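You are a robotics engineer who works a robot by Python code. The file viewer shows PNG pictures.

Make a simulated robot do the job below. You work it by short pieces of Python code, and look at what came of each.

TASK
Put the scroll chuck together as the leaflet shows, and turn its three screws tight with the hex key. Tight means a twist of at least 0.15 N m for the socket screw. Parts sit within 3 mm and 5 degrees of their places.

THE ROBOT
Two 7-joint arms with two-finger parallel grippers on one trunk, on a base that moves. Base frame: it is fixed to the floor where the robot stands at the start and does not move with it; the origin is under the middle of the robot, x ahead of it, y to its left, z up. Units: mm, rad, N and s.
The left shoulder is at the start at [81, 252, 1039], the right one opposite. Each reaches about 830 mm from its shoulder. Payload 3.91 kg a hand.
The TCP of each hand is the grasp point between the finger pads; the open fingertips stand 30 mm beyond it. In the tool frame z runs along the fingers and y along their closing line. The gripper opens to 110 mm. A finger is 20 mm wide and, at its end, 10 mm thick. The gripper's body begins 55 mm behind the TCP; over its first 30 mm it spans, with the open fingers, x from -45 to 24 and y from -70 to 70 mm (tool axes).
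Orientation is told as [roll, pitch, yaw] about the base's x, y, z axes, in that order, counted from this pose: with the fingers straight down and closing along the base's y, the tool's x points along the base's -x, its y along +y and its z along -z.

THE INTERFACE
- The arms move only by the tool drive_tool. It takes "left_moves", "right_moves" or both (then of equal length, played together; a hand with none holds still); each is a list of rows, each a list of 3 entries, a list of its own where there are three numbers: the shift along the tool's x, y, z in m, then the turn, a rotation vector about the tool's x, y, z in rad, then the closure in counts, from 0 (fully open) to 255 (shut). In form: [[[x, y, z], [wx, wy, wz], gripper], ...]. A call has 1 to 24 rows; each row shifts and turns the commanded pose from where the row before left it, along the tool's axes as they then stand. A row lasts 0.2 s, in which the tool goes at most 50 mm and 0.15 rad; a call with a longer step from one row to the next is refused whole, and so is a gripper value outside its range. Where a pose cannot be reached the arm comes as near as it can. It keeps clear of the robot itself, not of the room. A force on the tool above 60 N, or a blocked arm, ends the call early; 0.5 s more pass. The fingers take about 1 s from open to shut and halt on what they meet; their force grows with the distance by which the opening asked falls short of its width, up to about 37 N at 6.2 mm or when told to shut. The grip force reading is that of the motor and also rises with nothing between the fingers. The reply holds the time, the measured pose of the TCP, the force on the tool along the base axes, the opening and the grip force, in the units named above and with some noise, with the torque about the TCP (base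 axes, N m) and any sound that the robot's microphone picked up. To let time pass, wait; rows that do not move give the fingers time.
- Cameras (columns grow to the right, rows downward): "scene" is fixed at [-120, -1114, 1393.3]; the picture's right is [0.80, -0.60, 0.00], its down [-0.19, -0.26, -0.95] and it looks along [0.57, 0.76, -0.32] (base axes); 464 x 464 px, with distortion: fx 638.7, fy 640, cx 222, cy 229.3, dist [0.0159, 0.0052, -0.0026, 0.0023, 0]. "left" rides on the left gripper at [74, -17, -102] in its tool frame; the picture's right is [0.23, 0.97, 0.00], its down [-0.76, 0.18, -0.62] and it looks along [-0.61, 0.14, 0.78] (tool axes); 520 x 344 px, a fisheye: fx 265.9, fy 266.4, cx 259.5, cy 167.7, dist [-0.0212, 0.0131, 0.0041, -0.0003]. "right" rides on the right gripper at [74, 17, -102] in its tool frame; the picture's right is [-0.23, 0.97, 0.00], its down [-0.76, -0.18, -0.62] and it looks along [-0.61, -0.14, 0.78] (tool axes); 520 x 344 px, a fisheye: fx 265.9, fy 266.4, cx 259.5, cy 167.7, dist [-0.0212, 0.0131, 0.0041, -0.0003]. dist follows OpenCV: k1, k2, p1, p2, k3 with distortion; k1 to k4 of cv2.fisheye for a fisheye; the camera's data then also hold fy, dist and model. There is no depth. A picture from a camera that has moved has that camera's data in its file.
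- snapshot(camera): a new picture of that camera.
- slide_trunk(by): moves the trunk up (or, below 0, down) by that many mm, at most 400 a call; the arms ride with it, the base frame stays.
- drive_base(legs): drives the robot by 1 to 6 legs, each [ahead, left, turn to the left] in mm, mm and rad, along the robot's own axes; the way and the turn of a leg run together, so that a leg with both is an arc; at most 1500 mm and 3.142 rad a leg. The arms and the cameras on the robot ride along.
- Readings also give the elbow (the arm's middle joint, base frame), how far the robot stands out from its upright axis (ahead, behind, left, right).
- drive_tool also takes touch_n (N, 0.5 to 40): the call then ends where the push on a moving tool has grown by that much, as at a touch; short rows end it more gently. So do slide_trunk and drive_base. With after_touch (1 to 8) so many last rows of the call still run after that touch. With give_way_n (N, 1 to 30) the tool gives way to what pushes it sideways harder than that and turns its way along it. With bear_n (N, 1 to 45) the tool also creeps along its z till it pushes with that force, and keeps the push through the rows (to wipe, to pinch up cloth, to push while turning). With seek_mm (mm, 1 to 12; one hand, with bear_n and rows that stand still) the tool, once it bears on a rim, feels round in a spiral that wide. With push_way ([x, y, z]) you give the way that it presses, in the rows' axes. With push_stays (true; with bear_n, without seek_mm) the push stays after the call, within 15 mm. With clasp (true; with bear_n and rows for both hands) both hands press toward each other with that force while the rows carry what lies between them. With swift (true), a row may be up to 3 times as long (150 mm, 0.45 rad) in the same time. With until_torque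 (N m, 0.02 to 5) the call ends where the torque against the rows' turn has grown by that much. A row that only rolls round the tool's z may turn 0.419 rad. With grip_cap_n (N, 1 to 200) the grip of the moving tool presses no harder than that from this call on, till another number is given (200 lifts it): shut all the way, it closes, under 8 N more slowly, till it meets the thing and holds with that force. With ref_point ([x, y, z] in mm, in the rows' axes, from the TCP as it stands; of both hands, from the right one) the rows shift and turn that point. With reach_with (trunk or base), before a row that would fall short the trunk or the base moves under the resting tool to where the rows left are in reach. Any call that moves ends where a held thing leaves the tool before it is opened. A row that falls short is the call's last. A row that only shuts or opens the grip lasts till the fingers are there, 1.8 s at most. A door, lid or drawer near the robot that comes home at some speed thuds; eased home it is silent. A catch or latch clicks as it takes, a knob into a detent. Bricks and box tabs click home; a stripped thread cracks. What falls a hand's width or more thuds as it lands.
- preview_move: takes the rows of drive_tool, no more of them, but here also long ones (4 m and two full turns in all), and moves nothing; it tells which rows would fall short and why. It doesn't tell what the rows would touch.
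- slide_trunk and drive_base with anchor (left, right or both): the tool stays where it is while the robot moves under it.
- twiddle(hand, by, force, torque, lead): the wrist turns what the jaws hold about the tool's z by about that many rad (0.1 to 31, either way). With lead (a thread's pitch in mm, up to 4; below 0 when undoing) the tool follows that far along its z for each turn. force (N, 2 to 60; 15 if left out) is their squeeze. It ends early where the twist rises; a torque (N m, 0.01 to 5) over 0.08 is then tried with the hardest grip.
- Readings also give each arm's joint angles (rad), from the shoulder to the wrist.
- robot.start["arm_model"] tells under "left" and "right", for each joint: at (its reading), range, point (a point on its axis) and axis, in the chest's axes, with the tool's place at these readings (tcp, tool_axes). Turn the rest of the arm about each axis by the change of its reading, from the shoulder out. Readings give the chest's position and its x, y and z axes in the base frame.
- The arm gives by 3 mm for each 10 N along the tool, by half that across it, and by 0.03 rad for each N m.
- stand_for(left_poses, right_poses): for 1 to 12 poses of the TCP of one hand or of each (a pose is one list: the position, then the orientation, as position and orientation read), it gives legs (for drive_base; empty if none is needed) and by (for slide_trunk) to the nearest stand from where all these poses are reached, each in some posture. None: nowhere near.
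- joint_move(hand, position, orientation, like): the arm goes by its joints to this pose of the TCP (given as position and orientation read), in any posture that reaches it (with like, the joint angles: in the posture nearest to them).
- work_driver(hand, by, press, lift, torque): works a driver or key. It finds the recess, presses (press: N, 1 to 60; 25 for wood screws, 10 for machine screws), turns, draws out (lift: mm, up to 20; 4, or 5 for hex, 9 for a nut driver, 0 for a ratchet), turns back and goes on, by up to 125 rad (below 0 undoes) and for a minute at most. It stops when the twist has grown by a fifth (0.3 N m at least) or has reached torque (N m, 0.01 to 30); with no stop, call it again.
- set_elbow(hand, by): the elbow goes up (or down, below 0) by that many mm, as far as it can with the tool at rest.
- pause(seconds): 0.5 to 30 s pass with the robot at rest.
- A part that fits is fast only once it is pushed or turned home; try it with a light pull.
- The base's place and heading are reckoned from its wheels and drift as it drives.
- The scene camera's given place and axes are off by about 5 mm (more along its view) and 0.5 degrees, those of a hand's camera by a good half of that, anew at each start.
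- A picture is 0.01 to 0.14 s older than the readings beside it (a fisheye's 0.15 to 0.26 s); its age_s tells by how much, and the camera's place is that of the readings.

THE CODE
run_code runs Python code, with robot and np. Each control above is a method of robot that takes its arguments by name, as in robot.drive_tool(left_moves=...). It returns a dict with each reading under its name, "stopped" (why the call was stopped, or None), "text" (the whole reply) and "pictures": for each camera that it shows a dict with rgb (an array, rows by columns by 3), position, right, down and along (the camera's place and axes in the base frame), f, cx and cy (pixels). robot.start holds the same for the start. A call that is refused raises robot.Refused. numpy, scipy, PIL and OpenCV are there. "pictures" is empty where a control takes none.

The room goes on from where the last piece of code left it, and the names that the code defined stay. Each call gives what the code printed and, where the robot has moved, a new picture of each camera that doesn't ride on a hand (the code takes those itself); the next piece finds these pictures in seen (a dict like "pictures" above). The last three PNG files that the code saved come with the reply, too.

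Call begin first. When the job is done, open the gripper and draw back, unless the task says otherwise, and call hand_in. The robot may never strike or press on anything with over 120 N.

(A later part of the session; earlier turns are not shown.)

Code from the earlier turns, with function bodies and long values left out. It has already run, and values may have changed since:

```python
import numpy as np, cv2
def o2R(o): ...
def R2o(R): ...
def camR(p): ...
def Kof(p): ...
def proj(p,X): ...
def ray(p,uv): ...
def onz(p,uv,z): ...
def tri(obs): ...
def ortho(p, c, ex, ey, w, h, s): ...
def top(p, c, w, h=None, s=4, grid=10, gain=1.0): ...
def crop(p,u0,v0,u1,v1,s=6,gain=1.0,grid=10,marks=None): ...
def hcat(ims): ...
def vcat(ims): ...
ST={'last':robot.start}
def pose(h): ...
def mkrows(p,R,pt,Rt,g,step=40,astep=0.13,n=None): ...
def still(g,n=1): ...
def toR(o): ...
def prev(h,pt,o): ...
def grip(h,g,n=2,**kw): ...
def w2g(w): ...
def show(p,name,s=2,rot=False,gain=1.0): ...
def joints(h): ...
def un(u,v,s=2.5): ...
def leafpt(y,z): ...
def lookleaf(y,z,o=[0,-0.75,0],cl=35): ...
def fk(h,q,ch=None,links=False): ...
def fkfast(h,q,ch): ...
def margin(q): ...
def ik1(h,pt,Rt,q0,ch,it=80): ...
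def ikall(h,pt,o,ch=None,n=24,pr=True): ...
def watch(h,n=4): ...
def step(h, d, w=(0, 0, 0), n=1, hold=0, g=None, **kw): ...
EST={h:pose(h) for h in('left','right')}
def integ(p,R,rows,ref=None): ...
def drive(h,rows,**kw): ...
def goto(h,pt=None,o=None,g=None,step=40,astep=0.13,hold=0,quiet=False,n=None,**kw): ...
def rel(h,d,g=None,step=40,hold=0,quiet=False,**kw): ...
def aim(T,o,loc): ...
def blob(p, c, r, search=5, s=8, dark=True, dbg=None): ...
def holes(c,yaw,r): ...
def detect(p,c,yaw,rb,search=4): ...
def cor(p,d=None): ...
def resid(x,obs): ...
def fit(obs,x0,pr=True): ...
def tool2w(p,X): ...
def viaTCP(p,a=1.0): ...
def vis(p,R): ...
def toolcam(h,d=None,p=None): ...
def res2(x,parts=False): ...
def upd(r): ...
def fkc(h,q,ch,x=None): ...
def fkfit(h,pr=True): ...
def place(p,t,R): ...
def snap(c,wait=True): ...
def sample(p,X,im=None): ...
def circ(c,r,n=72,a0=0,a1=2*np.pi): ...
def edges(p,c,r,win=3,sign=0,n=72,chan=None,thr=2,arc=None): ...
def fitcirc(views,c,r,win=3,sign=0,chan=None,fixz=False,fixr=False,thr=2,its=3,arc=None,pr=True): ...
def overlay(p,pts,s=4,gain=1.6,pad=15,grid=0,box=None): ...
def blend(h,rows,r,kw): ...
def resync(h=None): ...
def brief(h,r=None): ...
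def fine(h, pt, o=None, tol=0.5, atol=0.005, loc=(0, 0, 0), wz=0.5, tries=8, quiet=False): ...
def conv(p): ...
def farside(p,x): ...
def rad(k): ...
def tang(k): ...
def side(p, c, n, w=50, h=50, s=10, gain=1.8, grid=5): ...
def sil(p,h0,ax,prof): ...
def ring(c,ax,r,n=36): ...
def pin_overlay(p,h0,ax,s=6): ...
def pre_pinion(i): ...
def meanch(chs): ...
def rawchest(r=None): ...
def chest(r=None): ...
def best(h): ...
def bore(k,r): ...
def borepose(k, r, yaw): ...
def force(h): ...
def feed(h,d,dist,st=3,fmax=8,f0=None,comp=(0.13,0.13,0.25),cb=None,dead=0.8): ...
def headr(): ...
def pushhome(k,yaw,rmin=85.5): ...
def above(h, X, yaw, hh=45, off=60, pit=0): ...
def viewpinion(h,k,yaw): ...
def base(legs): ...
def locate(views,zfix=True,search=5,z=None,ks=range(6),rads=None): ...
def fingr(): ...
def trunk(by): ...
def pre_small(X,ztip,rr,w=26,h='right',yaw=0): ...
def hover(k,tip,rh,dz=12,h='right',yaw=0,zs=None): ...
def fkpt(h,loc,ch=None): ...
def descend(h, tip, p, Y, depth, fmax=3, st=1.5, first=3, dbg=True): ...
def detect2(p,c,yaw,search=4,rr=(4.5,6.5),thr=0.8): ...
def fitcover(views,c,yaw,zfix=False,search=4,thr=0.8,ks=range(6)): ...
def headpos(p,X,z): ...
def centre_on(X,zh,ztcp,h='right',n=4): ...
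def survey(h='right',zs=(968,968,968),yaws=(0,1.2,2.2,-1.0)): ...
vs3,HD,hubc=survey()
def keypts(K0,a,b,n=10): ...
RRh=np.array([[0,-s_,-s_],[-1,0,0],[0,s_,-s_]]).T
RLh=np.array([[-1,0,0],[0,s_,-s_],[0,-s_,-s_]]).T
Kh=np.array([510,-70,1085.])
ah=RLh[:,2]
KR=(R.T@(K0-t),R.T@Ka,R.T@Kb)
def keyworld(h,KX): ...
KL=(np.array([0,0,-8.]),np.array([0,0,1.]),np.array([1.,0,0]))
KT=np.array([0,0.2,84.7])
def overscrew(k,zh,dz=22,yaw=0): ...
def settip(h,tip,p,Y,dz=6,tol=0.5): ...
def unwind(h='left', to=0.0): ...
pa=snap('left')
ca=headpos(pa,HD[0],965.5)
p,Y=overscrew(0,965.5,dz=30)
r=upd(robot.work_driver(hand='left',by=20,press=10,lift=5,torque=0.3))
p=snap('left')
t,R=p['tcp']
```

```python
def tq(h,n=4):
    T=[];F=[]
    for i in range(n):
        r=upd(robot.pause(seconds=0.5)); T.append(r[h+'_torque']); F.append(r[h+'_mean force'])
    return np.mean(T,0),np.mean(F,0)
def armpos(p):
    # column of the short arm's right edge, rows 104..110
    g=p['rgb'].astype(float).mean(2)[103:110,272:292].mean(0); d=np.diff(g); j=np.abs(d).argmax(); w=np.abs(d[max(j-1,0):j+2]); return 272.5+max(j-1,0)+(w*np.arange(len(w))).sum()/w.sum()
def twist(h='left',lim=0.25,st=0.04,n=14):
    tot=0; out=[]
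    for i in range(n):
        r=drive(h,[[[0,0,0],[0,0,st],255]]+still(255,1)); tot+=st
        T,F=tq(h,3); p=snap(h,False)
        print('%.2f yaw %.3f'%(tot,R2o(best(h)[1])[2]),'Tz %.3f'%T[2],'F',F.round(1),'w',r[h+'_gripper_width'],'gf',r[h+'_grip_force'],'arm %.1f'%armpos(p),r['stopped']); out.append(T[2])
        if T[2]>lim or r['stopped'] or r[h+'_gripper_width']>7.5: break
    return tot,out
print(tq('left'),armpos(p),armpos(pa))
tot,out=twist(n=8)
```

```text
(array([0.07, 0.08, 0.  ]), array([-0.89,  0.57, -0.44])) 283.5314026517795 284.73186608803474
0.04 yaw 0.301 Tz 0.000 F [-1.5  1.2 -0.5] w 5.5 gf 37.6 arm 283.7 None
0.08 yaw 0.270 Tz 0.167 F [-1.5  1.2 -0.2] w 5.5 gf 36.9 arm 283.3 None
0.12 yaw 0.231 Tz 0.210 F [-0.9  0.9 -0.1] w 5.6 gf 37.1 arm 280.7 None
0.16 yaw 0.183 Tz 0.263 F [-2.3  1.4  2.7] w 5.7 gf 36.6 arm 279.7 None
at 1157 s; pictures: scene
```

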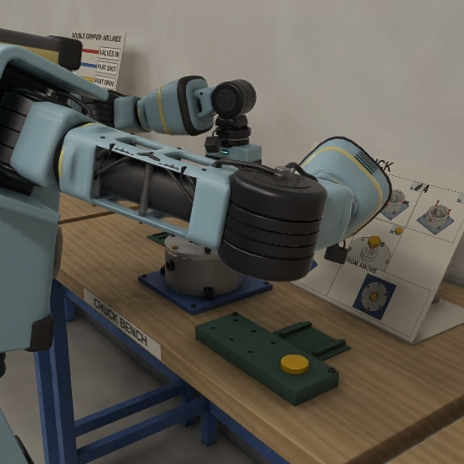

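```python
TORQ={0:max(out)}
def relax(h='left'):
    for i in range(8):
        drive(h,[[[0,0,0],[0,0,-0.035],255]]+still(255,1)); T,F=tq(h,2); print('   Tz %.3f'%T[2],F.round(1))
        if T[2]<0.04: break
    resync(h); ok=feed(h,[0,0,1],9,st=3,fmax=8,f0=np.zeros(3))
    if ok: rel(h,[0,0,30],step=15,quiet=True)
    return ok
assert relax(); unwind()
p,Y=overscrew(2,969.0,dz=28); joints('left'); print(armpos(p),ST['last']['left_gripper_width'])
```

```text
Tz 0.110 [-2.   0.2 -0.5]
   Tz 0.035 [-0.7  0.  -0.4]
  3.0 [ 659.6 -129.3 1046.1] F [-1.6 -1.2 -5.3] ax 5.3 [-0.08, 0.14, 0.05] 
  6.0 [ 660.6 -129.2 1051.2] F [-1.   0.1 -2.1] ax 2.1 [0.01, -0.02, 0.01] 
  9.0 [ 660.  -129.6 1053.7] F [ 0.3 -0.1 -0.4] ax 0.4 [0.06, -0.03, 0.01] 
fine 7 err [ 0.11 -0.43 -0.35] ang [ 0.53  3.64 -0.66]
head [553.68 -69.01 969.     3.36] tip [553.54 -68.41 997.38]
left [1.693, 0.342, -1.421, 1.829, 1.539, -1.71, 1.485] elbow [493.9, 232.9, 1231.1] trunk [-500.0, 15.0]
284.28822314049586 5.2
at 1171 s; pictures: scene, a.png
```

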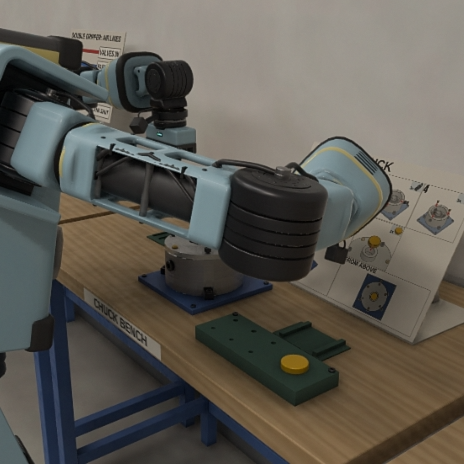

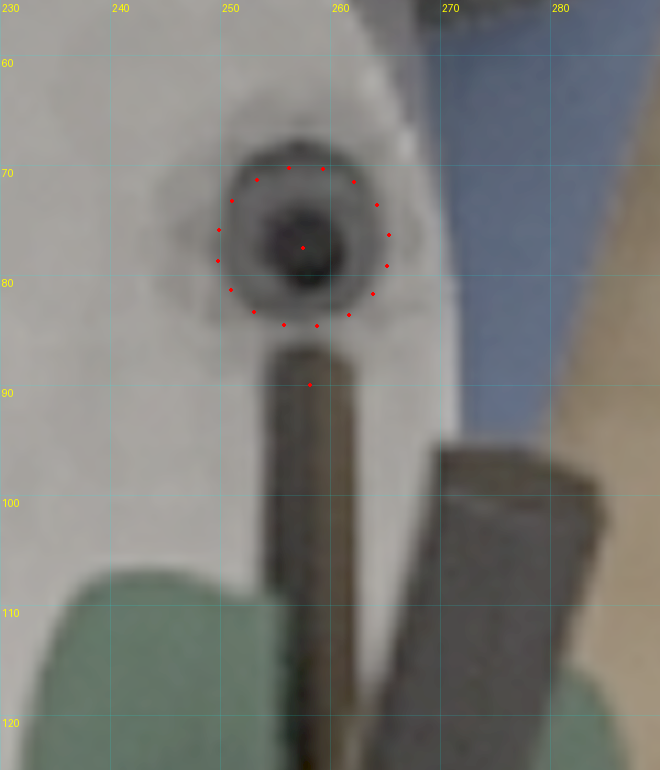

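```python
KT=np.array([0.3,0.1,84.8])
def drive_screw(p,Y,by=32,torque=0.25):
    settip('left',KT,p,Y)
    r=upd(robot.work_driver(hand='left',by=by,press=10,lift=5,torque=torque)); resync('left')
    brief('left'); t,R=best('left'); print('tip',t+R@KT); joints('left')
    p=snap('left'); t,R=p['tcp']; crop(p,220,55,300,135,s=9,gain=2,marks=proj(p,np.vstack([circ(np.r_[Y[:2],965],6.5,16),t+R@KT]))).save('b.png'); return r
r=drive_screw(p,Y)
```

```text
tip err [-0.49 -0.05  0.25]
  !! turned : 6.824
left t 1237.0 pos [ 554.6  -68.2 1057.3] ori [-0.    -0.007  2.408] F [-0.2, -0.6, 0.8] T [-0.01, 0.01, -0.01] w 5.2 gf 36.8 stop None
tip [554.26 -68.11 972.54]
left [1.662, 0.344, -1.459, 1.82, 1.506, -1.676, -2.402] elbow [496.7, 233.1, 1218.1] trunk [-499.0, 15.0]
at 1238 s; pictures: scene, b.png
```

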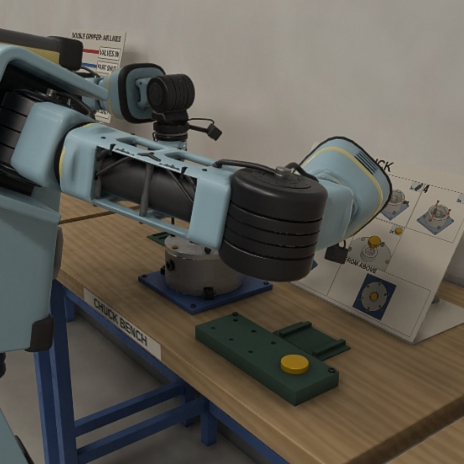

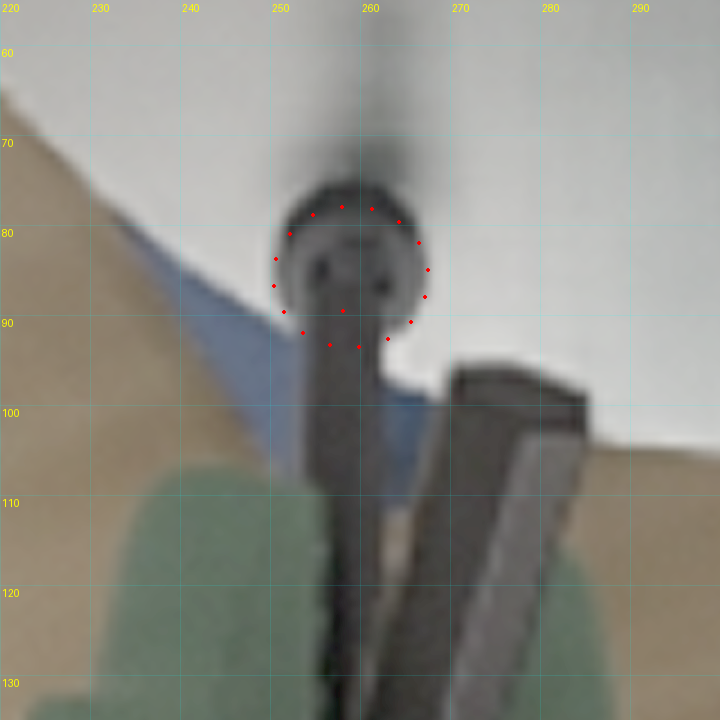

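```python
def again(k,zh):
    rel('left',[0,0,22],step=8,quiet=True); pa=snap('left'); ca=headpos(pa,HD[k],zh)
    unwind(); p,Y=overscrew(k,zh,dz=28); X=tri([(pa,proj(pa,ca[:3])[0]),(p,proj(p,Y)[0])]); print('head by two views',X)
    return p,Y
p,Y=again(2,967.2); r=drive_screw(p,Y)
```

```text
fine 0 err [-0.09  0.23 -0.01] ang [-3.23  1.33  3.53]
head [553.26 -68.97 967.2    3.25] tip [553.82 -68.85 995.2 ]
head by two views (array([553.82, -69.03, 965.42]), [array([-0.2,  0.1]), array([-0.2, -0.1])])
tip err [-0.17 -0.35  0.72]
  !! turned : 7.802
left t 1268.0 pos [ 553.6  -70.  1045.1] ori [-0.007  0.003  2.586] F [0.0, -0.7, -0.4] T [-0.01, 0.0, 0.03] w 5.2 gf 37.3 stop the twist has grown
tip [554.26 -69.91 960.29]
left [1.637, 0.342, -1.468, 1.826, 1.47, -1.663, -2.218] elbow [496.1, 233.4, 1212.1] trunk [-500.0, 15.0]
at 1268 s; pictures: scene, a.png, b.png
```

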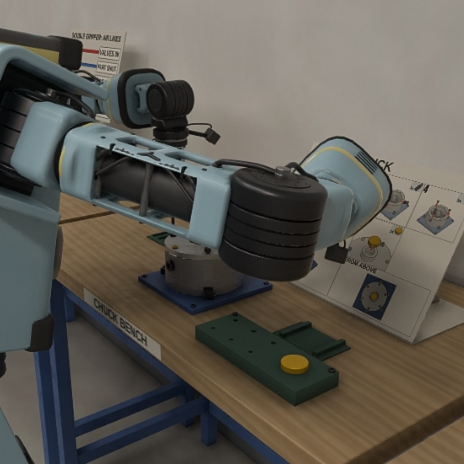

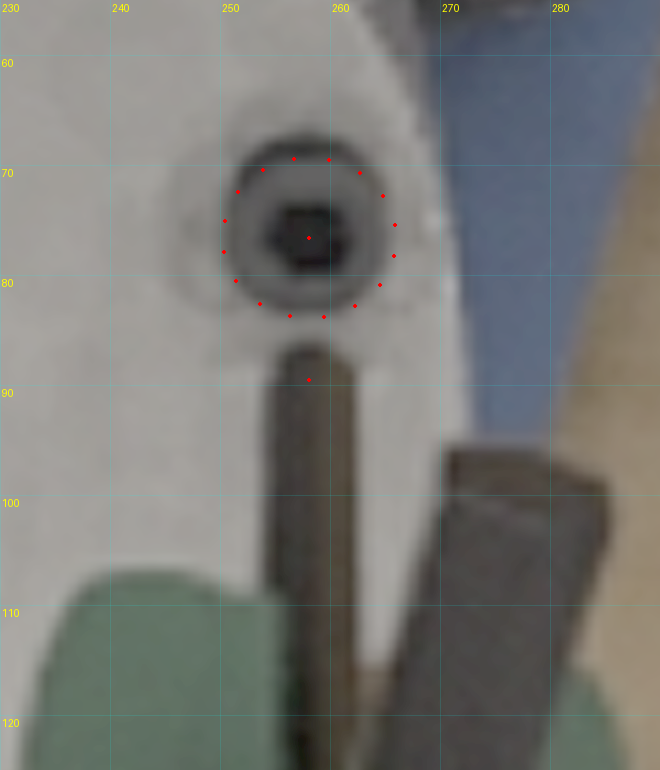

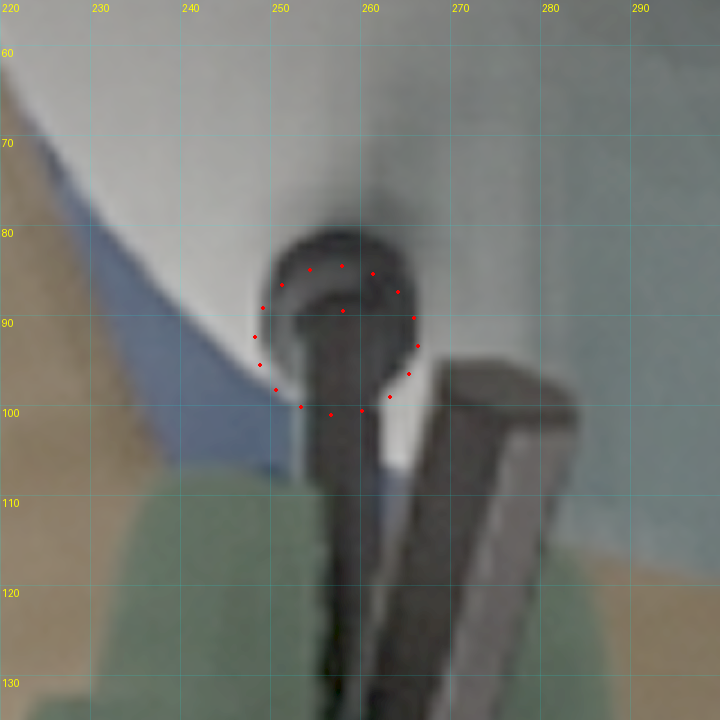

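```python
tot,out=twist(lim=0.235,n=9); TORQ[2]=max(out)
```

```text
0.04 yaw 2.550 Tz -0.010 F [-0.2 -0.1 -0.4] w 5.2 gf 37.1 arm 275.7 None
0.08 yaw 2.513 Tz 0.197 F [-1.3  1.1  2.5] w 5.2 gf 37.3 arm 282.5 None
0.12 yaw 2.473 Tz 0.243 F [ 0.3  0.9 -0.2] w 5.3 gf 37.2 arm 280.8 None
at 1275 s; pictures: scene
```

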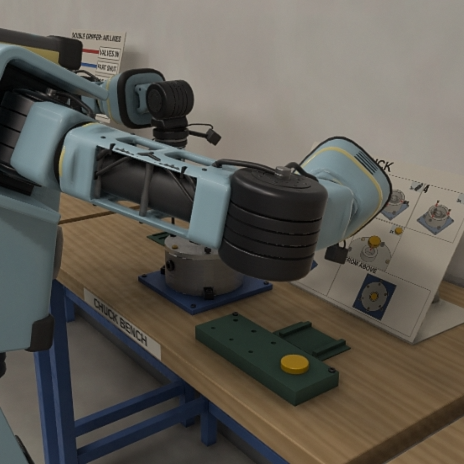

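```python
assert relax(); unwind()
p,Y=overscrew(4,968.8,dz=28); joints('left')
assert np.linalg.norm(Y[:2]-HD[4][:2])<2
r=drive_screw(p,Y)
```

```text
Tz 0.060 [-0.1  0.2  0.1]
   Tz -0.005 [ 0.4  0.2 -0.1]
  3.0 [ 553.5  -70.2 1048.4] F [-0.7 -0.  -1. ] ax 1.0 [0.01, 0.06, -0.01] 
  6.0 [ 553.5  -70.9 1050.5] F [-0.1 -0.2 -0.4] ax 0.4 [0.01, -0.04, 0.0] 
  9.0 [ 554.4  -69.7 1054.1] F [ 0.2 -0.3 -0.2] ax 0.2 [-0.02, 0.0, 0.03] 
fine 7 err [-0.45 -0.42  0.08] ang [ 0.54 -6.12 -1.09]
head [ 552.63 -190.09  968.8     3.11] tip [ 553.34 -189.54  996.74]
left [1.686, -0.021, -1.415, 1.489, 1.489, -1.721, 1.504] elbow [504.3, 112.3, 1229.3] trunk [-500.0, 15.0]
tip err [ 0.25 -0.11  0.25]
  !! turned : 15.289
left t 1360.5 pos [ 553.8 -188.8 1056.1] ori [0.001 0.005 2.596] F [0.2, 0.4, -0.2] T [0.0, -0.01, 0.01] w 5.2 gf 36.5 stop None
tip [ 554.34 -189.29  971.31]
left [1.663, -0.01, -1.473, 1.499, 1.47, -1.66, -2.182] elbow [501.9, 116.8, 1218.4] trunk [-500.0, 14.0]
at 1361 s; pictures: scene, a.png, b.png
```

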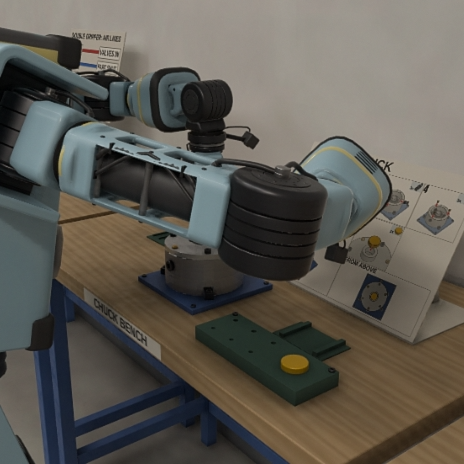

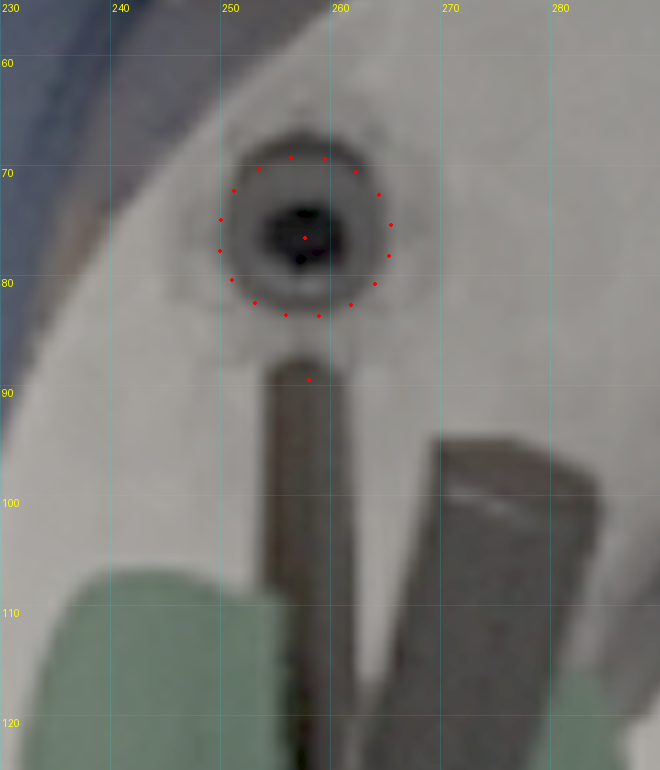

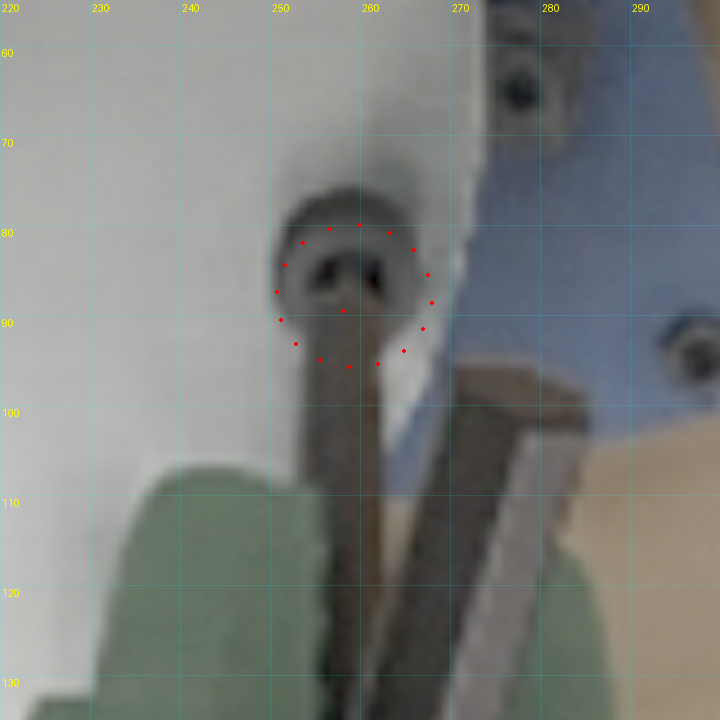

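```python
KT=np.array([-0.6,0.0,84.7])
p,Y=again(4,965.3); r=drive_screw(p,Y,by=20)
```

```text
fine 1 err [-0.17  0.24  0.7 ] ang [ 2.83 -1.24  3.68]
head [ 552.61 -190.19  965.3     3.32] tip [ 552.61 -190.26  992.5 ]
head by two views (array([ 553.23, -190.15,  963.48]), [array([-0.1,  0. ]), array([-0.1, -0. ])])
tip err [0.15 0.15 0.1 ]
  !! turned : 1.571
left t 1387.7 pos [ 553.5 -190.3 1044.2] ori [ 0.005  0.002 -2.579] F [-1.6, 1.2, -0.6] T [0.08, 0.09, 0.04] w 5.3 gf 37.4 stop the twist has grown
tip [ 553.38 -190.88  959.47]
left [1.637, -0.014, -1.477, 1.496, 1.442, -1.653, -1.075] elbow [502.5, 111.1, 1209.9] trunk [-501.0, 14.0]
at 1388 s; pictures: scene, a.png, b.png
```

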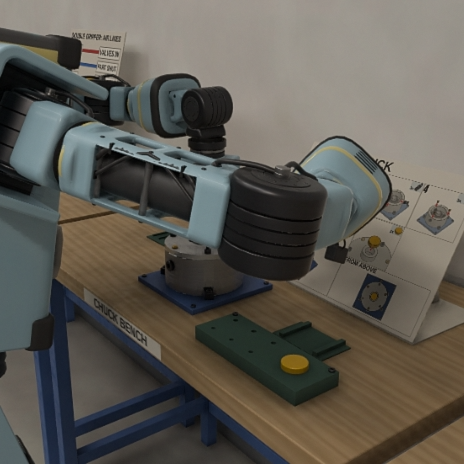

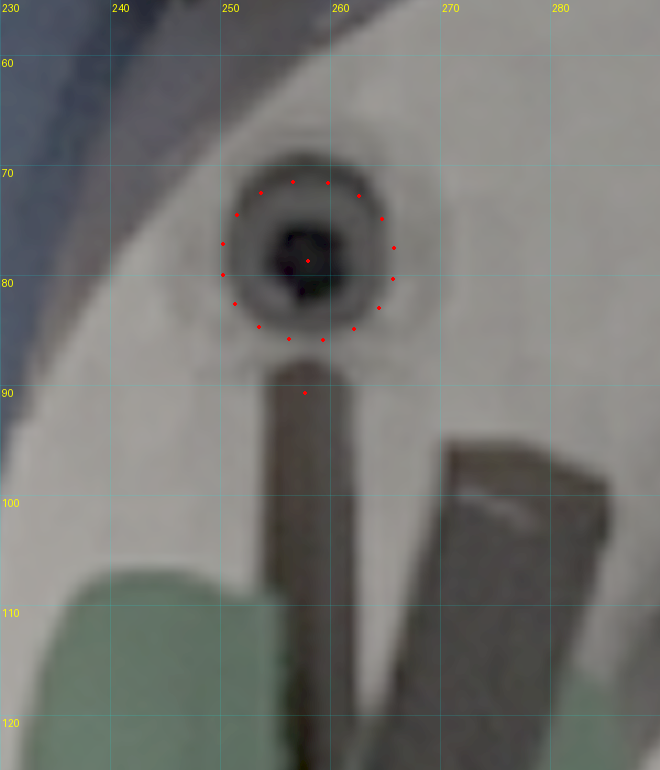

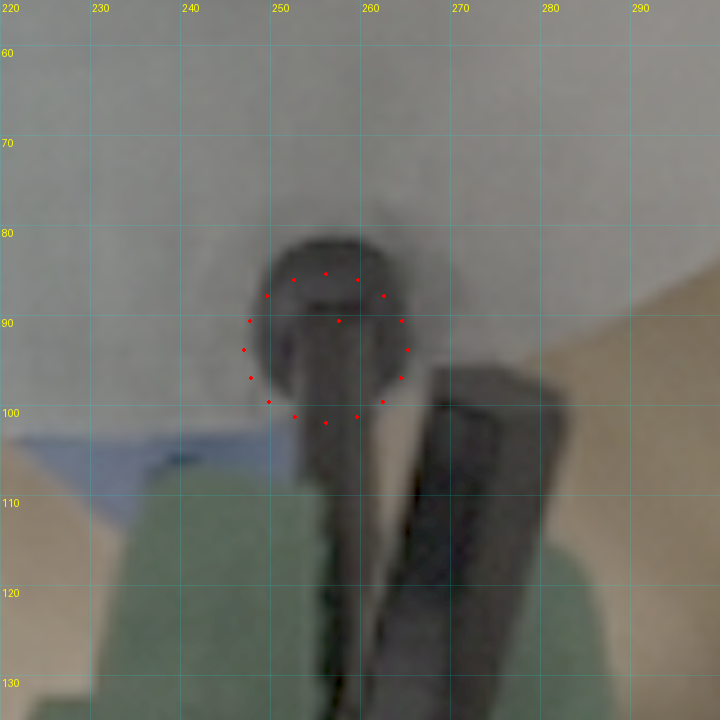

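```python
tot,out=twist(lim=0.235,n=9); TORQ[4]=max(out); print(TORQ)
if TORQ[4]>0.2:
    assert relax(); unwind()
    p=snap('left'); crop(p,220,55,300,175,s=8,gain=2,marks=proj(p,tool2w(p,keypts(*KL)))).save('a.png')
```

```text
0.04 yaw -2.619 Tz 0.160 F [-0.1  0.1 -0.8] w 5.2 gf 36.8 arm 281.6 None
0.08 yaw -2.658 Tz 0.153 F [-0.1 -0.  -0.2] w 5.3 gf 37.3 arm 281.4 None
0.12 yaw -2.700 Tz 0.200 F [-1.9 -1.6 -0.4] w 5.3 gf 37.0 arm 280.9 None
0.16 yaw -2.739 Tz 0.213 F [ 0.4  0.6 -0.1] w 5.3 gf 37.0 arm 280.7 None
0.20 yaw -2.777 Tz 0.203 F [-0.   0.2 -0. ] w 5.3 gf 36.5 arm 280.6 None
0.24 yaw -2.816 Tz 0.227 F [-3.   0.2 -0.1] w 5.3 gf 37.3 arm 280.5 None
0.28 yaw -2.855 Tz 0.220 F [-3.4 -0.1  0.1] w 5.3 gf 37.1 arm 280.3 None
0.32 yaw -2.894 Tz 0.253 F [-2.2  1.  -0.1] w 5.6 gf 37.2 arm 279.5 None
{0: np.float64(0.26333333333333336), 2: np.float64(0.24333333333333332), 4: np.float64(0.25333333333333335)}
   Tz 0.120 [-2.  -0.8 -0.4]
   Tz 0.030 [-0.8  0.9  0.2]
  3.0 [ 553.7 -189.5 1045.2] F [-0.8 -0.3 -4.1] ax 4.1 [0.01, 0.02, 0.01] 
  6.0 [ 554.1 -189.4 1050.2] F [-0.3 -0.  -1.8] ax 1.8 [-0.02, 0.01, -0.01] 
  9.0 [ 553.7 -189.8 1052.9] F [-0.1 -0.  -0.1] ax 0.1 [0.03, 0.01, -0.01]
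at 1416 s; pictures: scene, a.png
```

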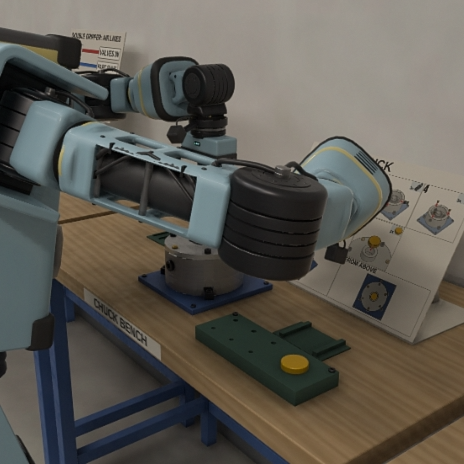

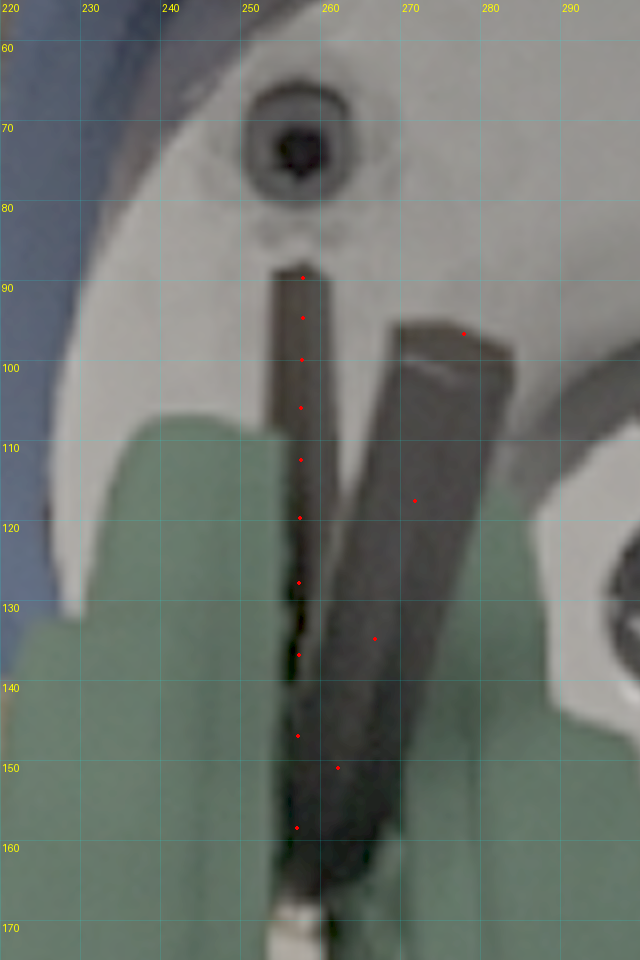

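```python
KT=np.array([-0.9,-0.2,84.7])
p,Y=overscrew(0,964.3,dz=28); assert np.linalg.norm(Y[:2]-HD[0][:2])<2
r=drive_screw(p,Y,by=6,torque=0.22)
t,R=best('left')
if (t+R@KT)[2]<962:
    tot,out=twist(lim=0.235,n=9); print(max(out))
```

```text
fine 7 err [-0.26  0.47 -0.05] ang [ 2.71 -2.29 -2.05]
head [ 657.95 -130.12  964.3     3.23] tip [ 658.79 -130.63  992.15]
tip err [ 0.6  -0.11  0.43]
  !! turned : 0.0
left t 1492.7 pos [ 655.3 -126.  1049.5] ori [-0.014 -0.001 -1.086] F [0.03, 0.13, 3.66] T [0.02, -0.02, -0.01] w 5.5 gf 36.4 stop the bit has found no recess
tip [ 654.52 -127.48  964.86]
left [1.518, 0.04, -1.222, 1.229, 1.241, -1.798, 0.03] elbow [497.0, 132.2, 1180.0] trunk [-501.0, 14.0]
at 1493 s; pictures: scene, a.png, b.png
```

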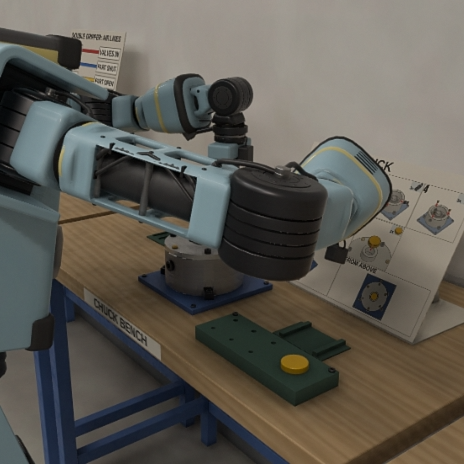

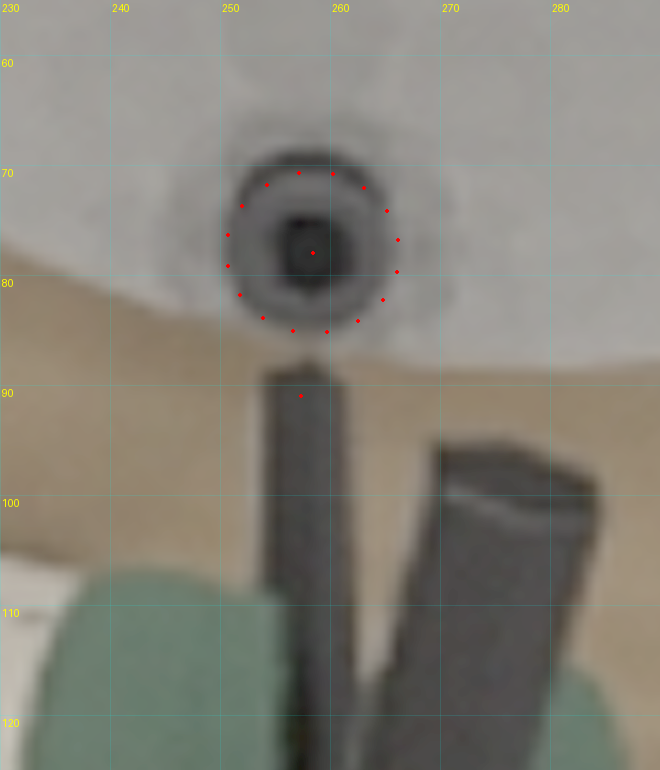

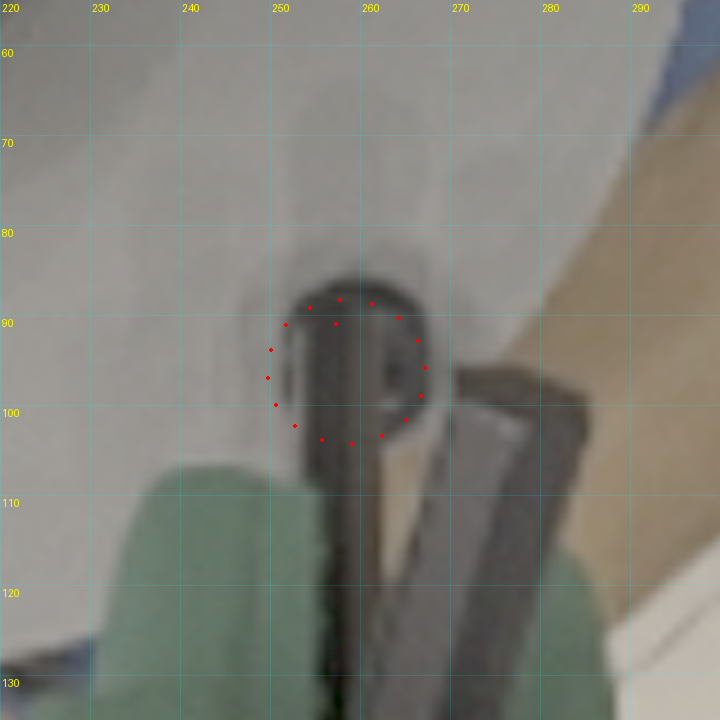

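```python
rel('left',[0,0,25],step=8,quiet=True); unwind(to=0.28)
KT=np.array([-0.5,0.0,84.7])
p,Y=overscrew(0,964.9,dz=28,yaw=0.28)
dz=descend('left',KT,p,Y,4.5,fmax=3,st=1.2,dbg=True); brief('left')
```

```text
fine 7 err [0.14 0.97 0.95] ang [ 1.14  0.21 -0.42]
head [ 658.37 -130.92  964.9     3.29] tip [ 658.19 -131.2   991.98]
   dz 3.2 exy [0.9 0.6] F [-0.2 -0.8  0. ]
   dz 3.7 exy [ 0.2 -0. ] F [ 0.1  0.1 -0.8]
   dz 1.8 exy [-0.6 -1.2] F [-0.6 -0.  -0.4]
   dz 1.8 exy [-0.6 -1.2] F [ 0.7  0.2 -0.6]
   dz 1.0 exy [ 0.6 -0.4] F [-0.2  0.2 -0.7]
   dz 1.7 exy [-0.4  0.8] F [-0.2 -0.2 -0.3]
   dz 1.7 exy [-0.4  0.8] F [ 0.1  0.  -0.1]
   dz 1.0 exy [-0.  -0.4] F [-0.2  0.3 -0.3]
   dz -0.0 exy [ 0.6 -0.4] F [-0.1  0.4 -0.3]
   dz -0.4 exy [-0.4  0.7] F [ 0.2 -0.  -0.2]
   dz -0.0 exy [-0.2 -0.1] F [-0.2 -0.2 -0.3]
   dz -0.0 exy [-0.2 -0.1] F [-0.3 -0.1 -1.4]
   dz -1.1 exy [-0.2 -0.8] F [ 0.2 -0.3 -0.5]
   dz -1.1 exy [ 0.2 -0.5] F [-0.2  0.1  0.1]
   dz -1.1 exy [-0.2 -0.8] F [ 0.2  0.2 -0.2]
   dz -0.8 exy [0.4 0.6] F [0.5 0.5 0.4]
   dz -1.6 exy [-0.2 -0.3] F [-0.3  1.8  2.4]
   dz -1.4 exy [-0.4  0.2] F [-0.2  1.8  3.5]
left t 1516.5 pos [ 657.9 -131.6 1048.4] ori [ 0.003 -0.002  0.28 ] F [-0.24, 1.84, 3.53] T [0.12, 0.01, 0.01] w 5.5 gf 36.9 stop None
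at 1517 s; pictures: scene, a.png
```

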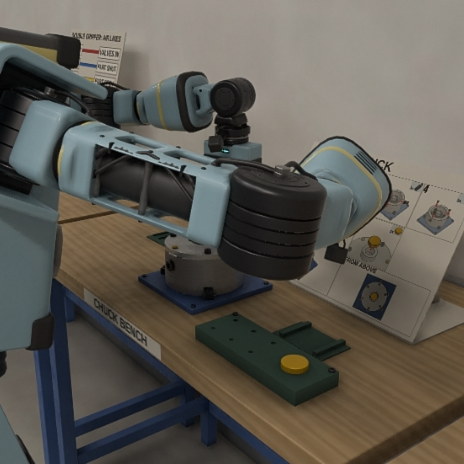

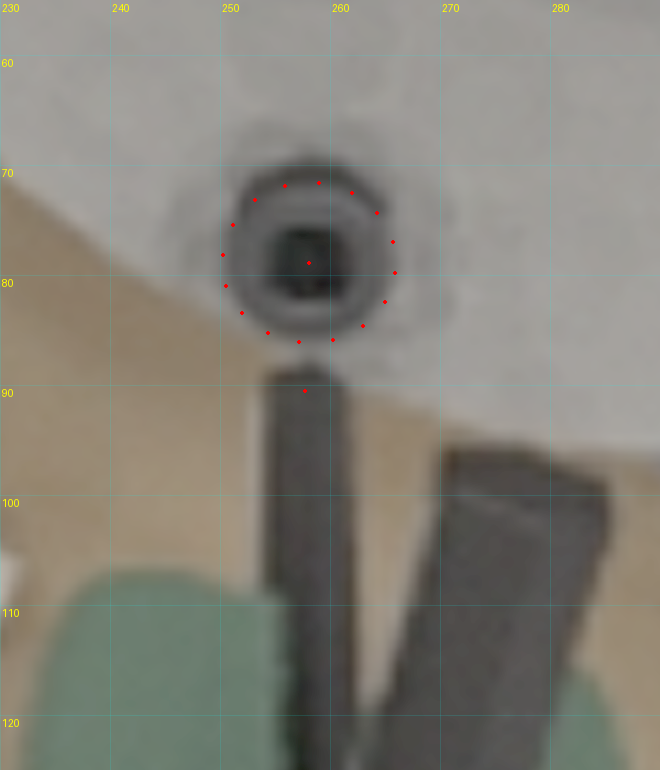

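```python
step('left',(0,0.6,0),hold=2); print(force('left'))
feed('left',[0,0,-1],5.6,st=0.7,fmax=7,f0=np.zeros(3),dead=0.4,comp=(0.25,0.25,0))
t,R=best('left'); print('tip',t+R@KT)
if (t+R@KT)[2]<961.8: tot,out=twist(lim=0.235,n=9); print(max(out))
```

```text
[0.52 0.57 1.86]
  0.7 [ 658. -131. 1048.] F [0.1 0.8 2.6] ax 2.6 [0.04, -0.03, 0.03] 
  1.4 [ 657.9 -130.9 1046.5] F [-0.   0.8  3. ] ax 3.0 [0.04, -0.02, 0.04] 
  2.1 [ 657.9 -130.9 1046.6] F [-0.1  0.4  2.4] ax 2.4 [0.04, -0.02, 0.0] 
  2.8 [ 657.9 -131.4 1045.7] F [0.2 0.9 3.4] ax 3.4 [0.03, -0.02, 0.02] 
  3.5 [ 658.  -130.7 1045.7] F [ 1.3 -0.1  4. ] ax 4.0 [-0.04, -0.12, -0.02] 
  4.2 [ 658.  -131.  1045.4] F [ 0.7 -0.4  4.3] ax 4.3 [-0.04, -0.09, 0.02] 
  4.9 [ 658.6 -130.3 1044.2] F [0.4 0.6 5.8] ax 5.8 [0.01, -0.02, 0.06] 
  5.6 [ 658.4 -130.2 1044.5] F [ 0.4 -0.   6.8] ax 6.8 [0.06, 0.04, 0.04] 
tip [ 659.02 -130.01  959.8 ]
0.04 yaw 0.245 Tz 0.133 F [0.4 1.  8.8] w 5.5 gf 37.0 arm 283.5 None
0.08 yaw 0.208 Tz 0.237 F [0.4 0.2 6.2] w 5.6 gf 37.3 arm 281.3 None
0.23666666666666666
at 1527 s; pictures: scene
```

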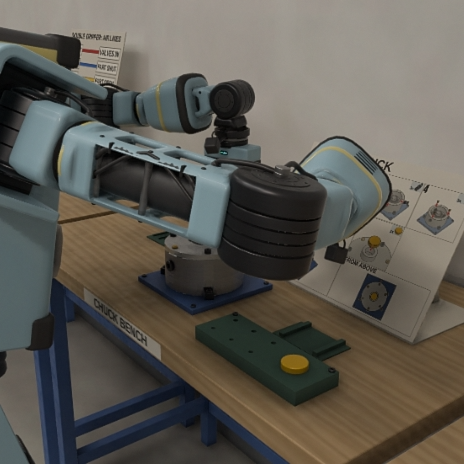

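```python
assert relax()
y2=2.54-2*np.pi/3
p,Y=overscrew(2,964.7,dz=28,yaw=y2)
dz=descend('left',KT,p,Y+[0,0.3,0],4.5,fmax=3,st=1.2,dbg=False); print(dz,force('left'))
F=force('left'); step('left',np.r_[np.clip(F[:2]*0.3,-0.6,0.6),0],hold=2)
feed('left',[0,0,-1],5.6,st=0.7,fmax=6,f0=np.zeros(3),dead=0.4,comp=(0.25,0.25,0))
t,R=best('left'); print('tip',t+R@KT)
if (t+R@KT)[2]<961.8: tot,out=twist(lim=0.225,n=9); print(max(out))
```

```text
Tz 0.055 [0.2 0.4 6.2]
   Tz 0.020 [0.2 0.5 5.8]
  3.0 [ 657.6 -130.4 1044.6] F [ 0.6  0.6 -0.7] ax 0.7 [0.01, -0.04, 0.09] 
  6.0 [ 657.6 -130.8 1047.2] F [ 0.1 -0.4 -2.5] ax 2.5 [-0.01, 0.05, 0.01] 
  9.0 [ 657.7 -130.3 1050.5] F [ 0.1 -0.1 -0.4] ax 0.4 [0.01, 0.0, 0.0] 
fine 5 err [ 0.36 -0.31 -0.04] ang [-2.23 -2.29  0.62]
head [553.24 -69.4  964.7    3.45] tip [552.98 -68.61 992.19]
-3.5149241000369784 [1.85 0.77 3.18]
  0.7 [ 552.9  -69.6 1045.2] F [0.9 0.2 3.6] ax 3.6 [0.04, -0.09, 0.03] 
  1.4 [ 552.9  -69.6 1044.8] F [0.9 0.1 4.6] ax 4.6 [0.06, -0.09, 0.0] 
  2.1 [ 552.9  -69.6 1044.8] F [1.2 0.  4.2] ax 4.2 [0.03, -0.04, 0.04] 
  2.8 [ 554.4  -69.3 1044.4] F [-0.6  0.3  6.7] ax 6.7 [0.01, 0.12, 0.04] 
halt None
tip [554.27 -68.9  959.69]
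0.04 yaw 0.413 Tz 0.150 F [ 0.5 -1.1  5.4] w 5.5 gf 36.5 arm 283.3 None
0.08 yaw 0.375 Tz 0.207 F [ 0.2 -1.3  5.3] w 5.6 gf 36.8 arm 281.3 None
0.12 yaw 0.334 Tz 0.203 F [ 1.1 -0.3  5.1] w 5.6 gf 36.5 arm 280.8 None
0.16 yaw 0.298 Tz 0.217 F [ 1.4 -0.3  5.3] w 5.6 gf 37.2 arm 280.6 None
0.20 yaw 0.251 Tz 0.237 F [ 1.5 -0.4  5.3] w 5.6 gf 36.8 arm 280.4 None
0.23666666666666666
at 1569 s; pictures: scene, a.png
```

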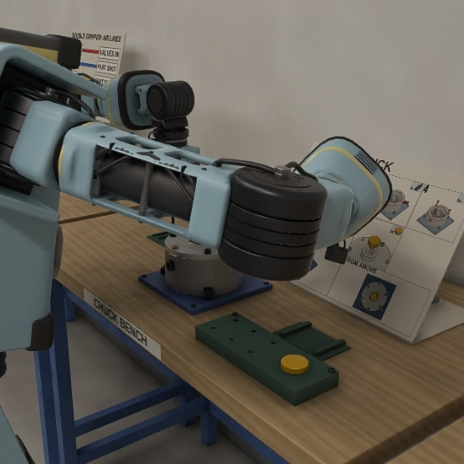

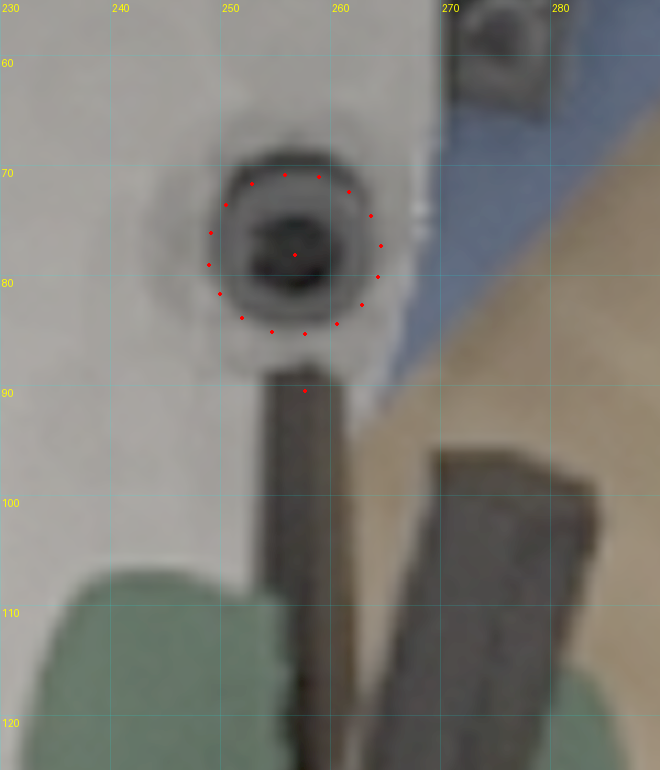

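```python
tot,out=twist(lim=0.27,n=2)
assert relax(); unwind()
goto('left',[540,-50,1110],[0,0,0],quiet=True)
fine('left',Kh,RLh,loc=KL[0],tol=0.8)
resync('right'); TRh=Kh+64*ah-23*RRh[:,2]
goto('right',TRh-RRh[:,2]*130,RRh,quiet=True); goto('right',TRh-RRh[:,2]*50,RRh,g=w2g(28),quiet=True)
pl=snap('left'); pr=snap('right',False); kw=keyworld('left',KL)
hcat([overlay(pl,[keypts(*kw)],s=7,gain=2,pad=35,grid=10),overlay(pr,[keypts(*kw)[3:10]],s=7,gain=2,pad=35,grid=10)]).save('a.png')
```

```text
0.04 yaw 0.217 Tz 0.243 F [ 1.4 -0.1  5.2] w 5.6 gf 36.7 arm 280.2 None
0.08 yaw 0.175 Tz 0.267 F [2.  1.  3.1] w 5.9 gf 36.7 arm 279.6 None
   Tz 0.105 [2.  1.2 5.3]
   Tz 0.040 [0.4 0.2 5.3]
   Tz -0.005 [0.6 0.1 5.6]
  3.0 [ 552.8  -69.6 1045.3] F [ 0.7 -0.1 -1.1] ax 1.1 [0.01, -0.06, -0.02] 
  6.0 [ 553.1  -69.5 1047.6] F [ 0.3  0.3 -0.7] ax 0.7 [0.0, 0.02, 0.0] 
  9.0 [ 553.3  -69.5 1050.7] F [ 0.  -0.4 -0.4] ax 0.3 [0.01, -0.01, 0.03] 
fine 4 err [ 0.22  0.04 -0.58] ang [ 1.15  1.88 -1.58]
at 1590 s; pictures: scene, a.png
```

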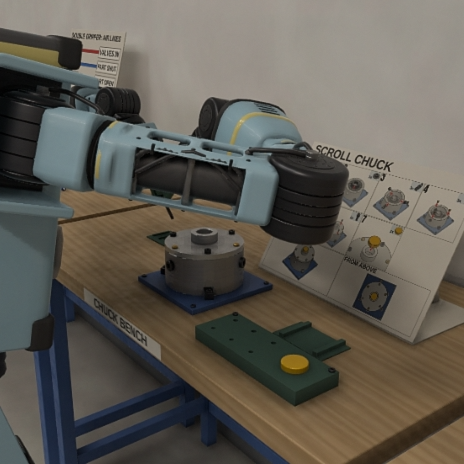

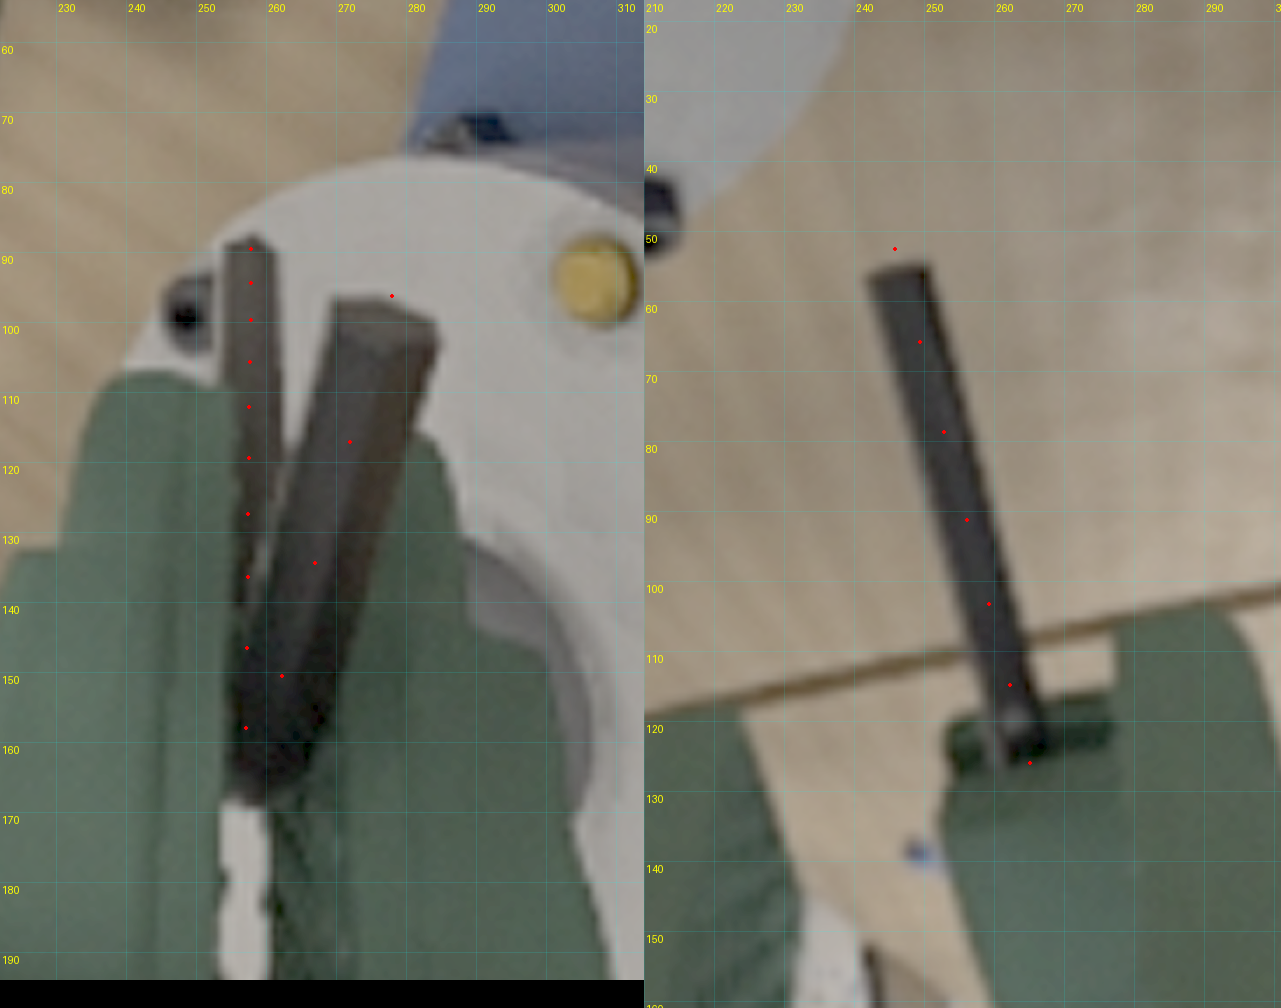

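```python
KL=(np.array([-0.2,0,-9.3]),np.array([0,0,1.]),np.array([1.,0,0]))
Kc,a_,b_=keyworld('left',KL); RR=np.array([a_,b_,np.cross(a_,b_)]).T
fine('right',Kc-RR[:,2]*22,RR,loc=KR[0],tol=0.8)
goto('right',Kc-RR@KR[0],RR,step=5,touch_n=3,quiet=True); fine('right',Kc,RR,loc=KR[0],wz=1,atol=0.004); brief('right'); brief('left')
pr=snap('right'); pl=snap('left',False)
hcat([overlay(pr,[tool2w(pr,keypts(*KR))],s=5,gain=2,pad=25),overlay(pl,[tool2w(pl,keypts(*KL))],s=6,gain=2,pad=35)]).save('a.png')
```

```text
fine 3 err [ 0.73 -0.21 -0.27] ang [-0.48  2.32  2.06]
fine 7 err [-0.39  0.22  0.13] ang [-0.99  2.43  3.02]
right t 1598.1 pos [ 510.  -131.  1057.3] ori [-0.004 -0.786  1.572] F [-0.4, 0.2, -0.2] T [-0.04, -0.01, -0.01] w 27.7 gf 0.0 stop None
left t 1598.1 pos [ 509.4  -75.6 1079.8] ori [-0.786 -0.     0.002] F [0.0, -0.3, -0.9] T [-0.02, 0.02, -0.01] w 5.5 gf 36.8 stop None
at 1599 s; pictures: scene, a.png
```

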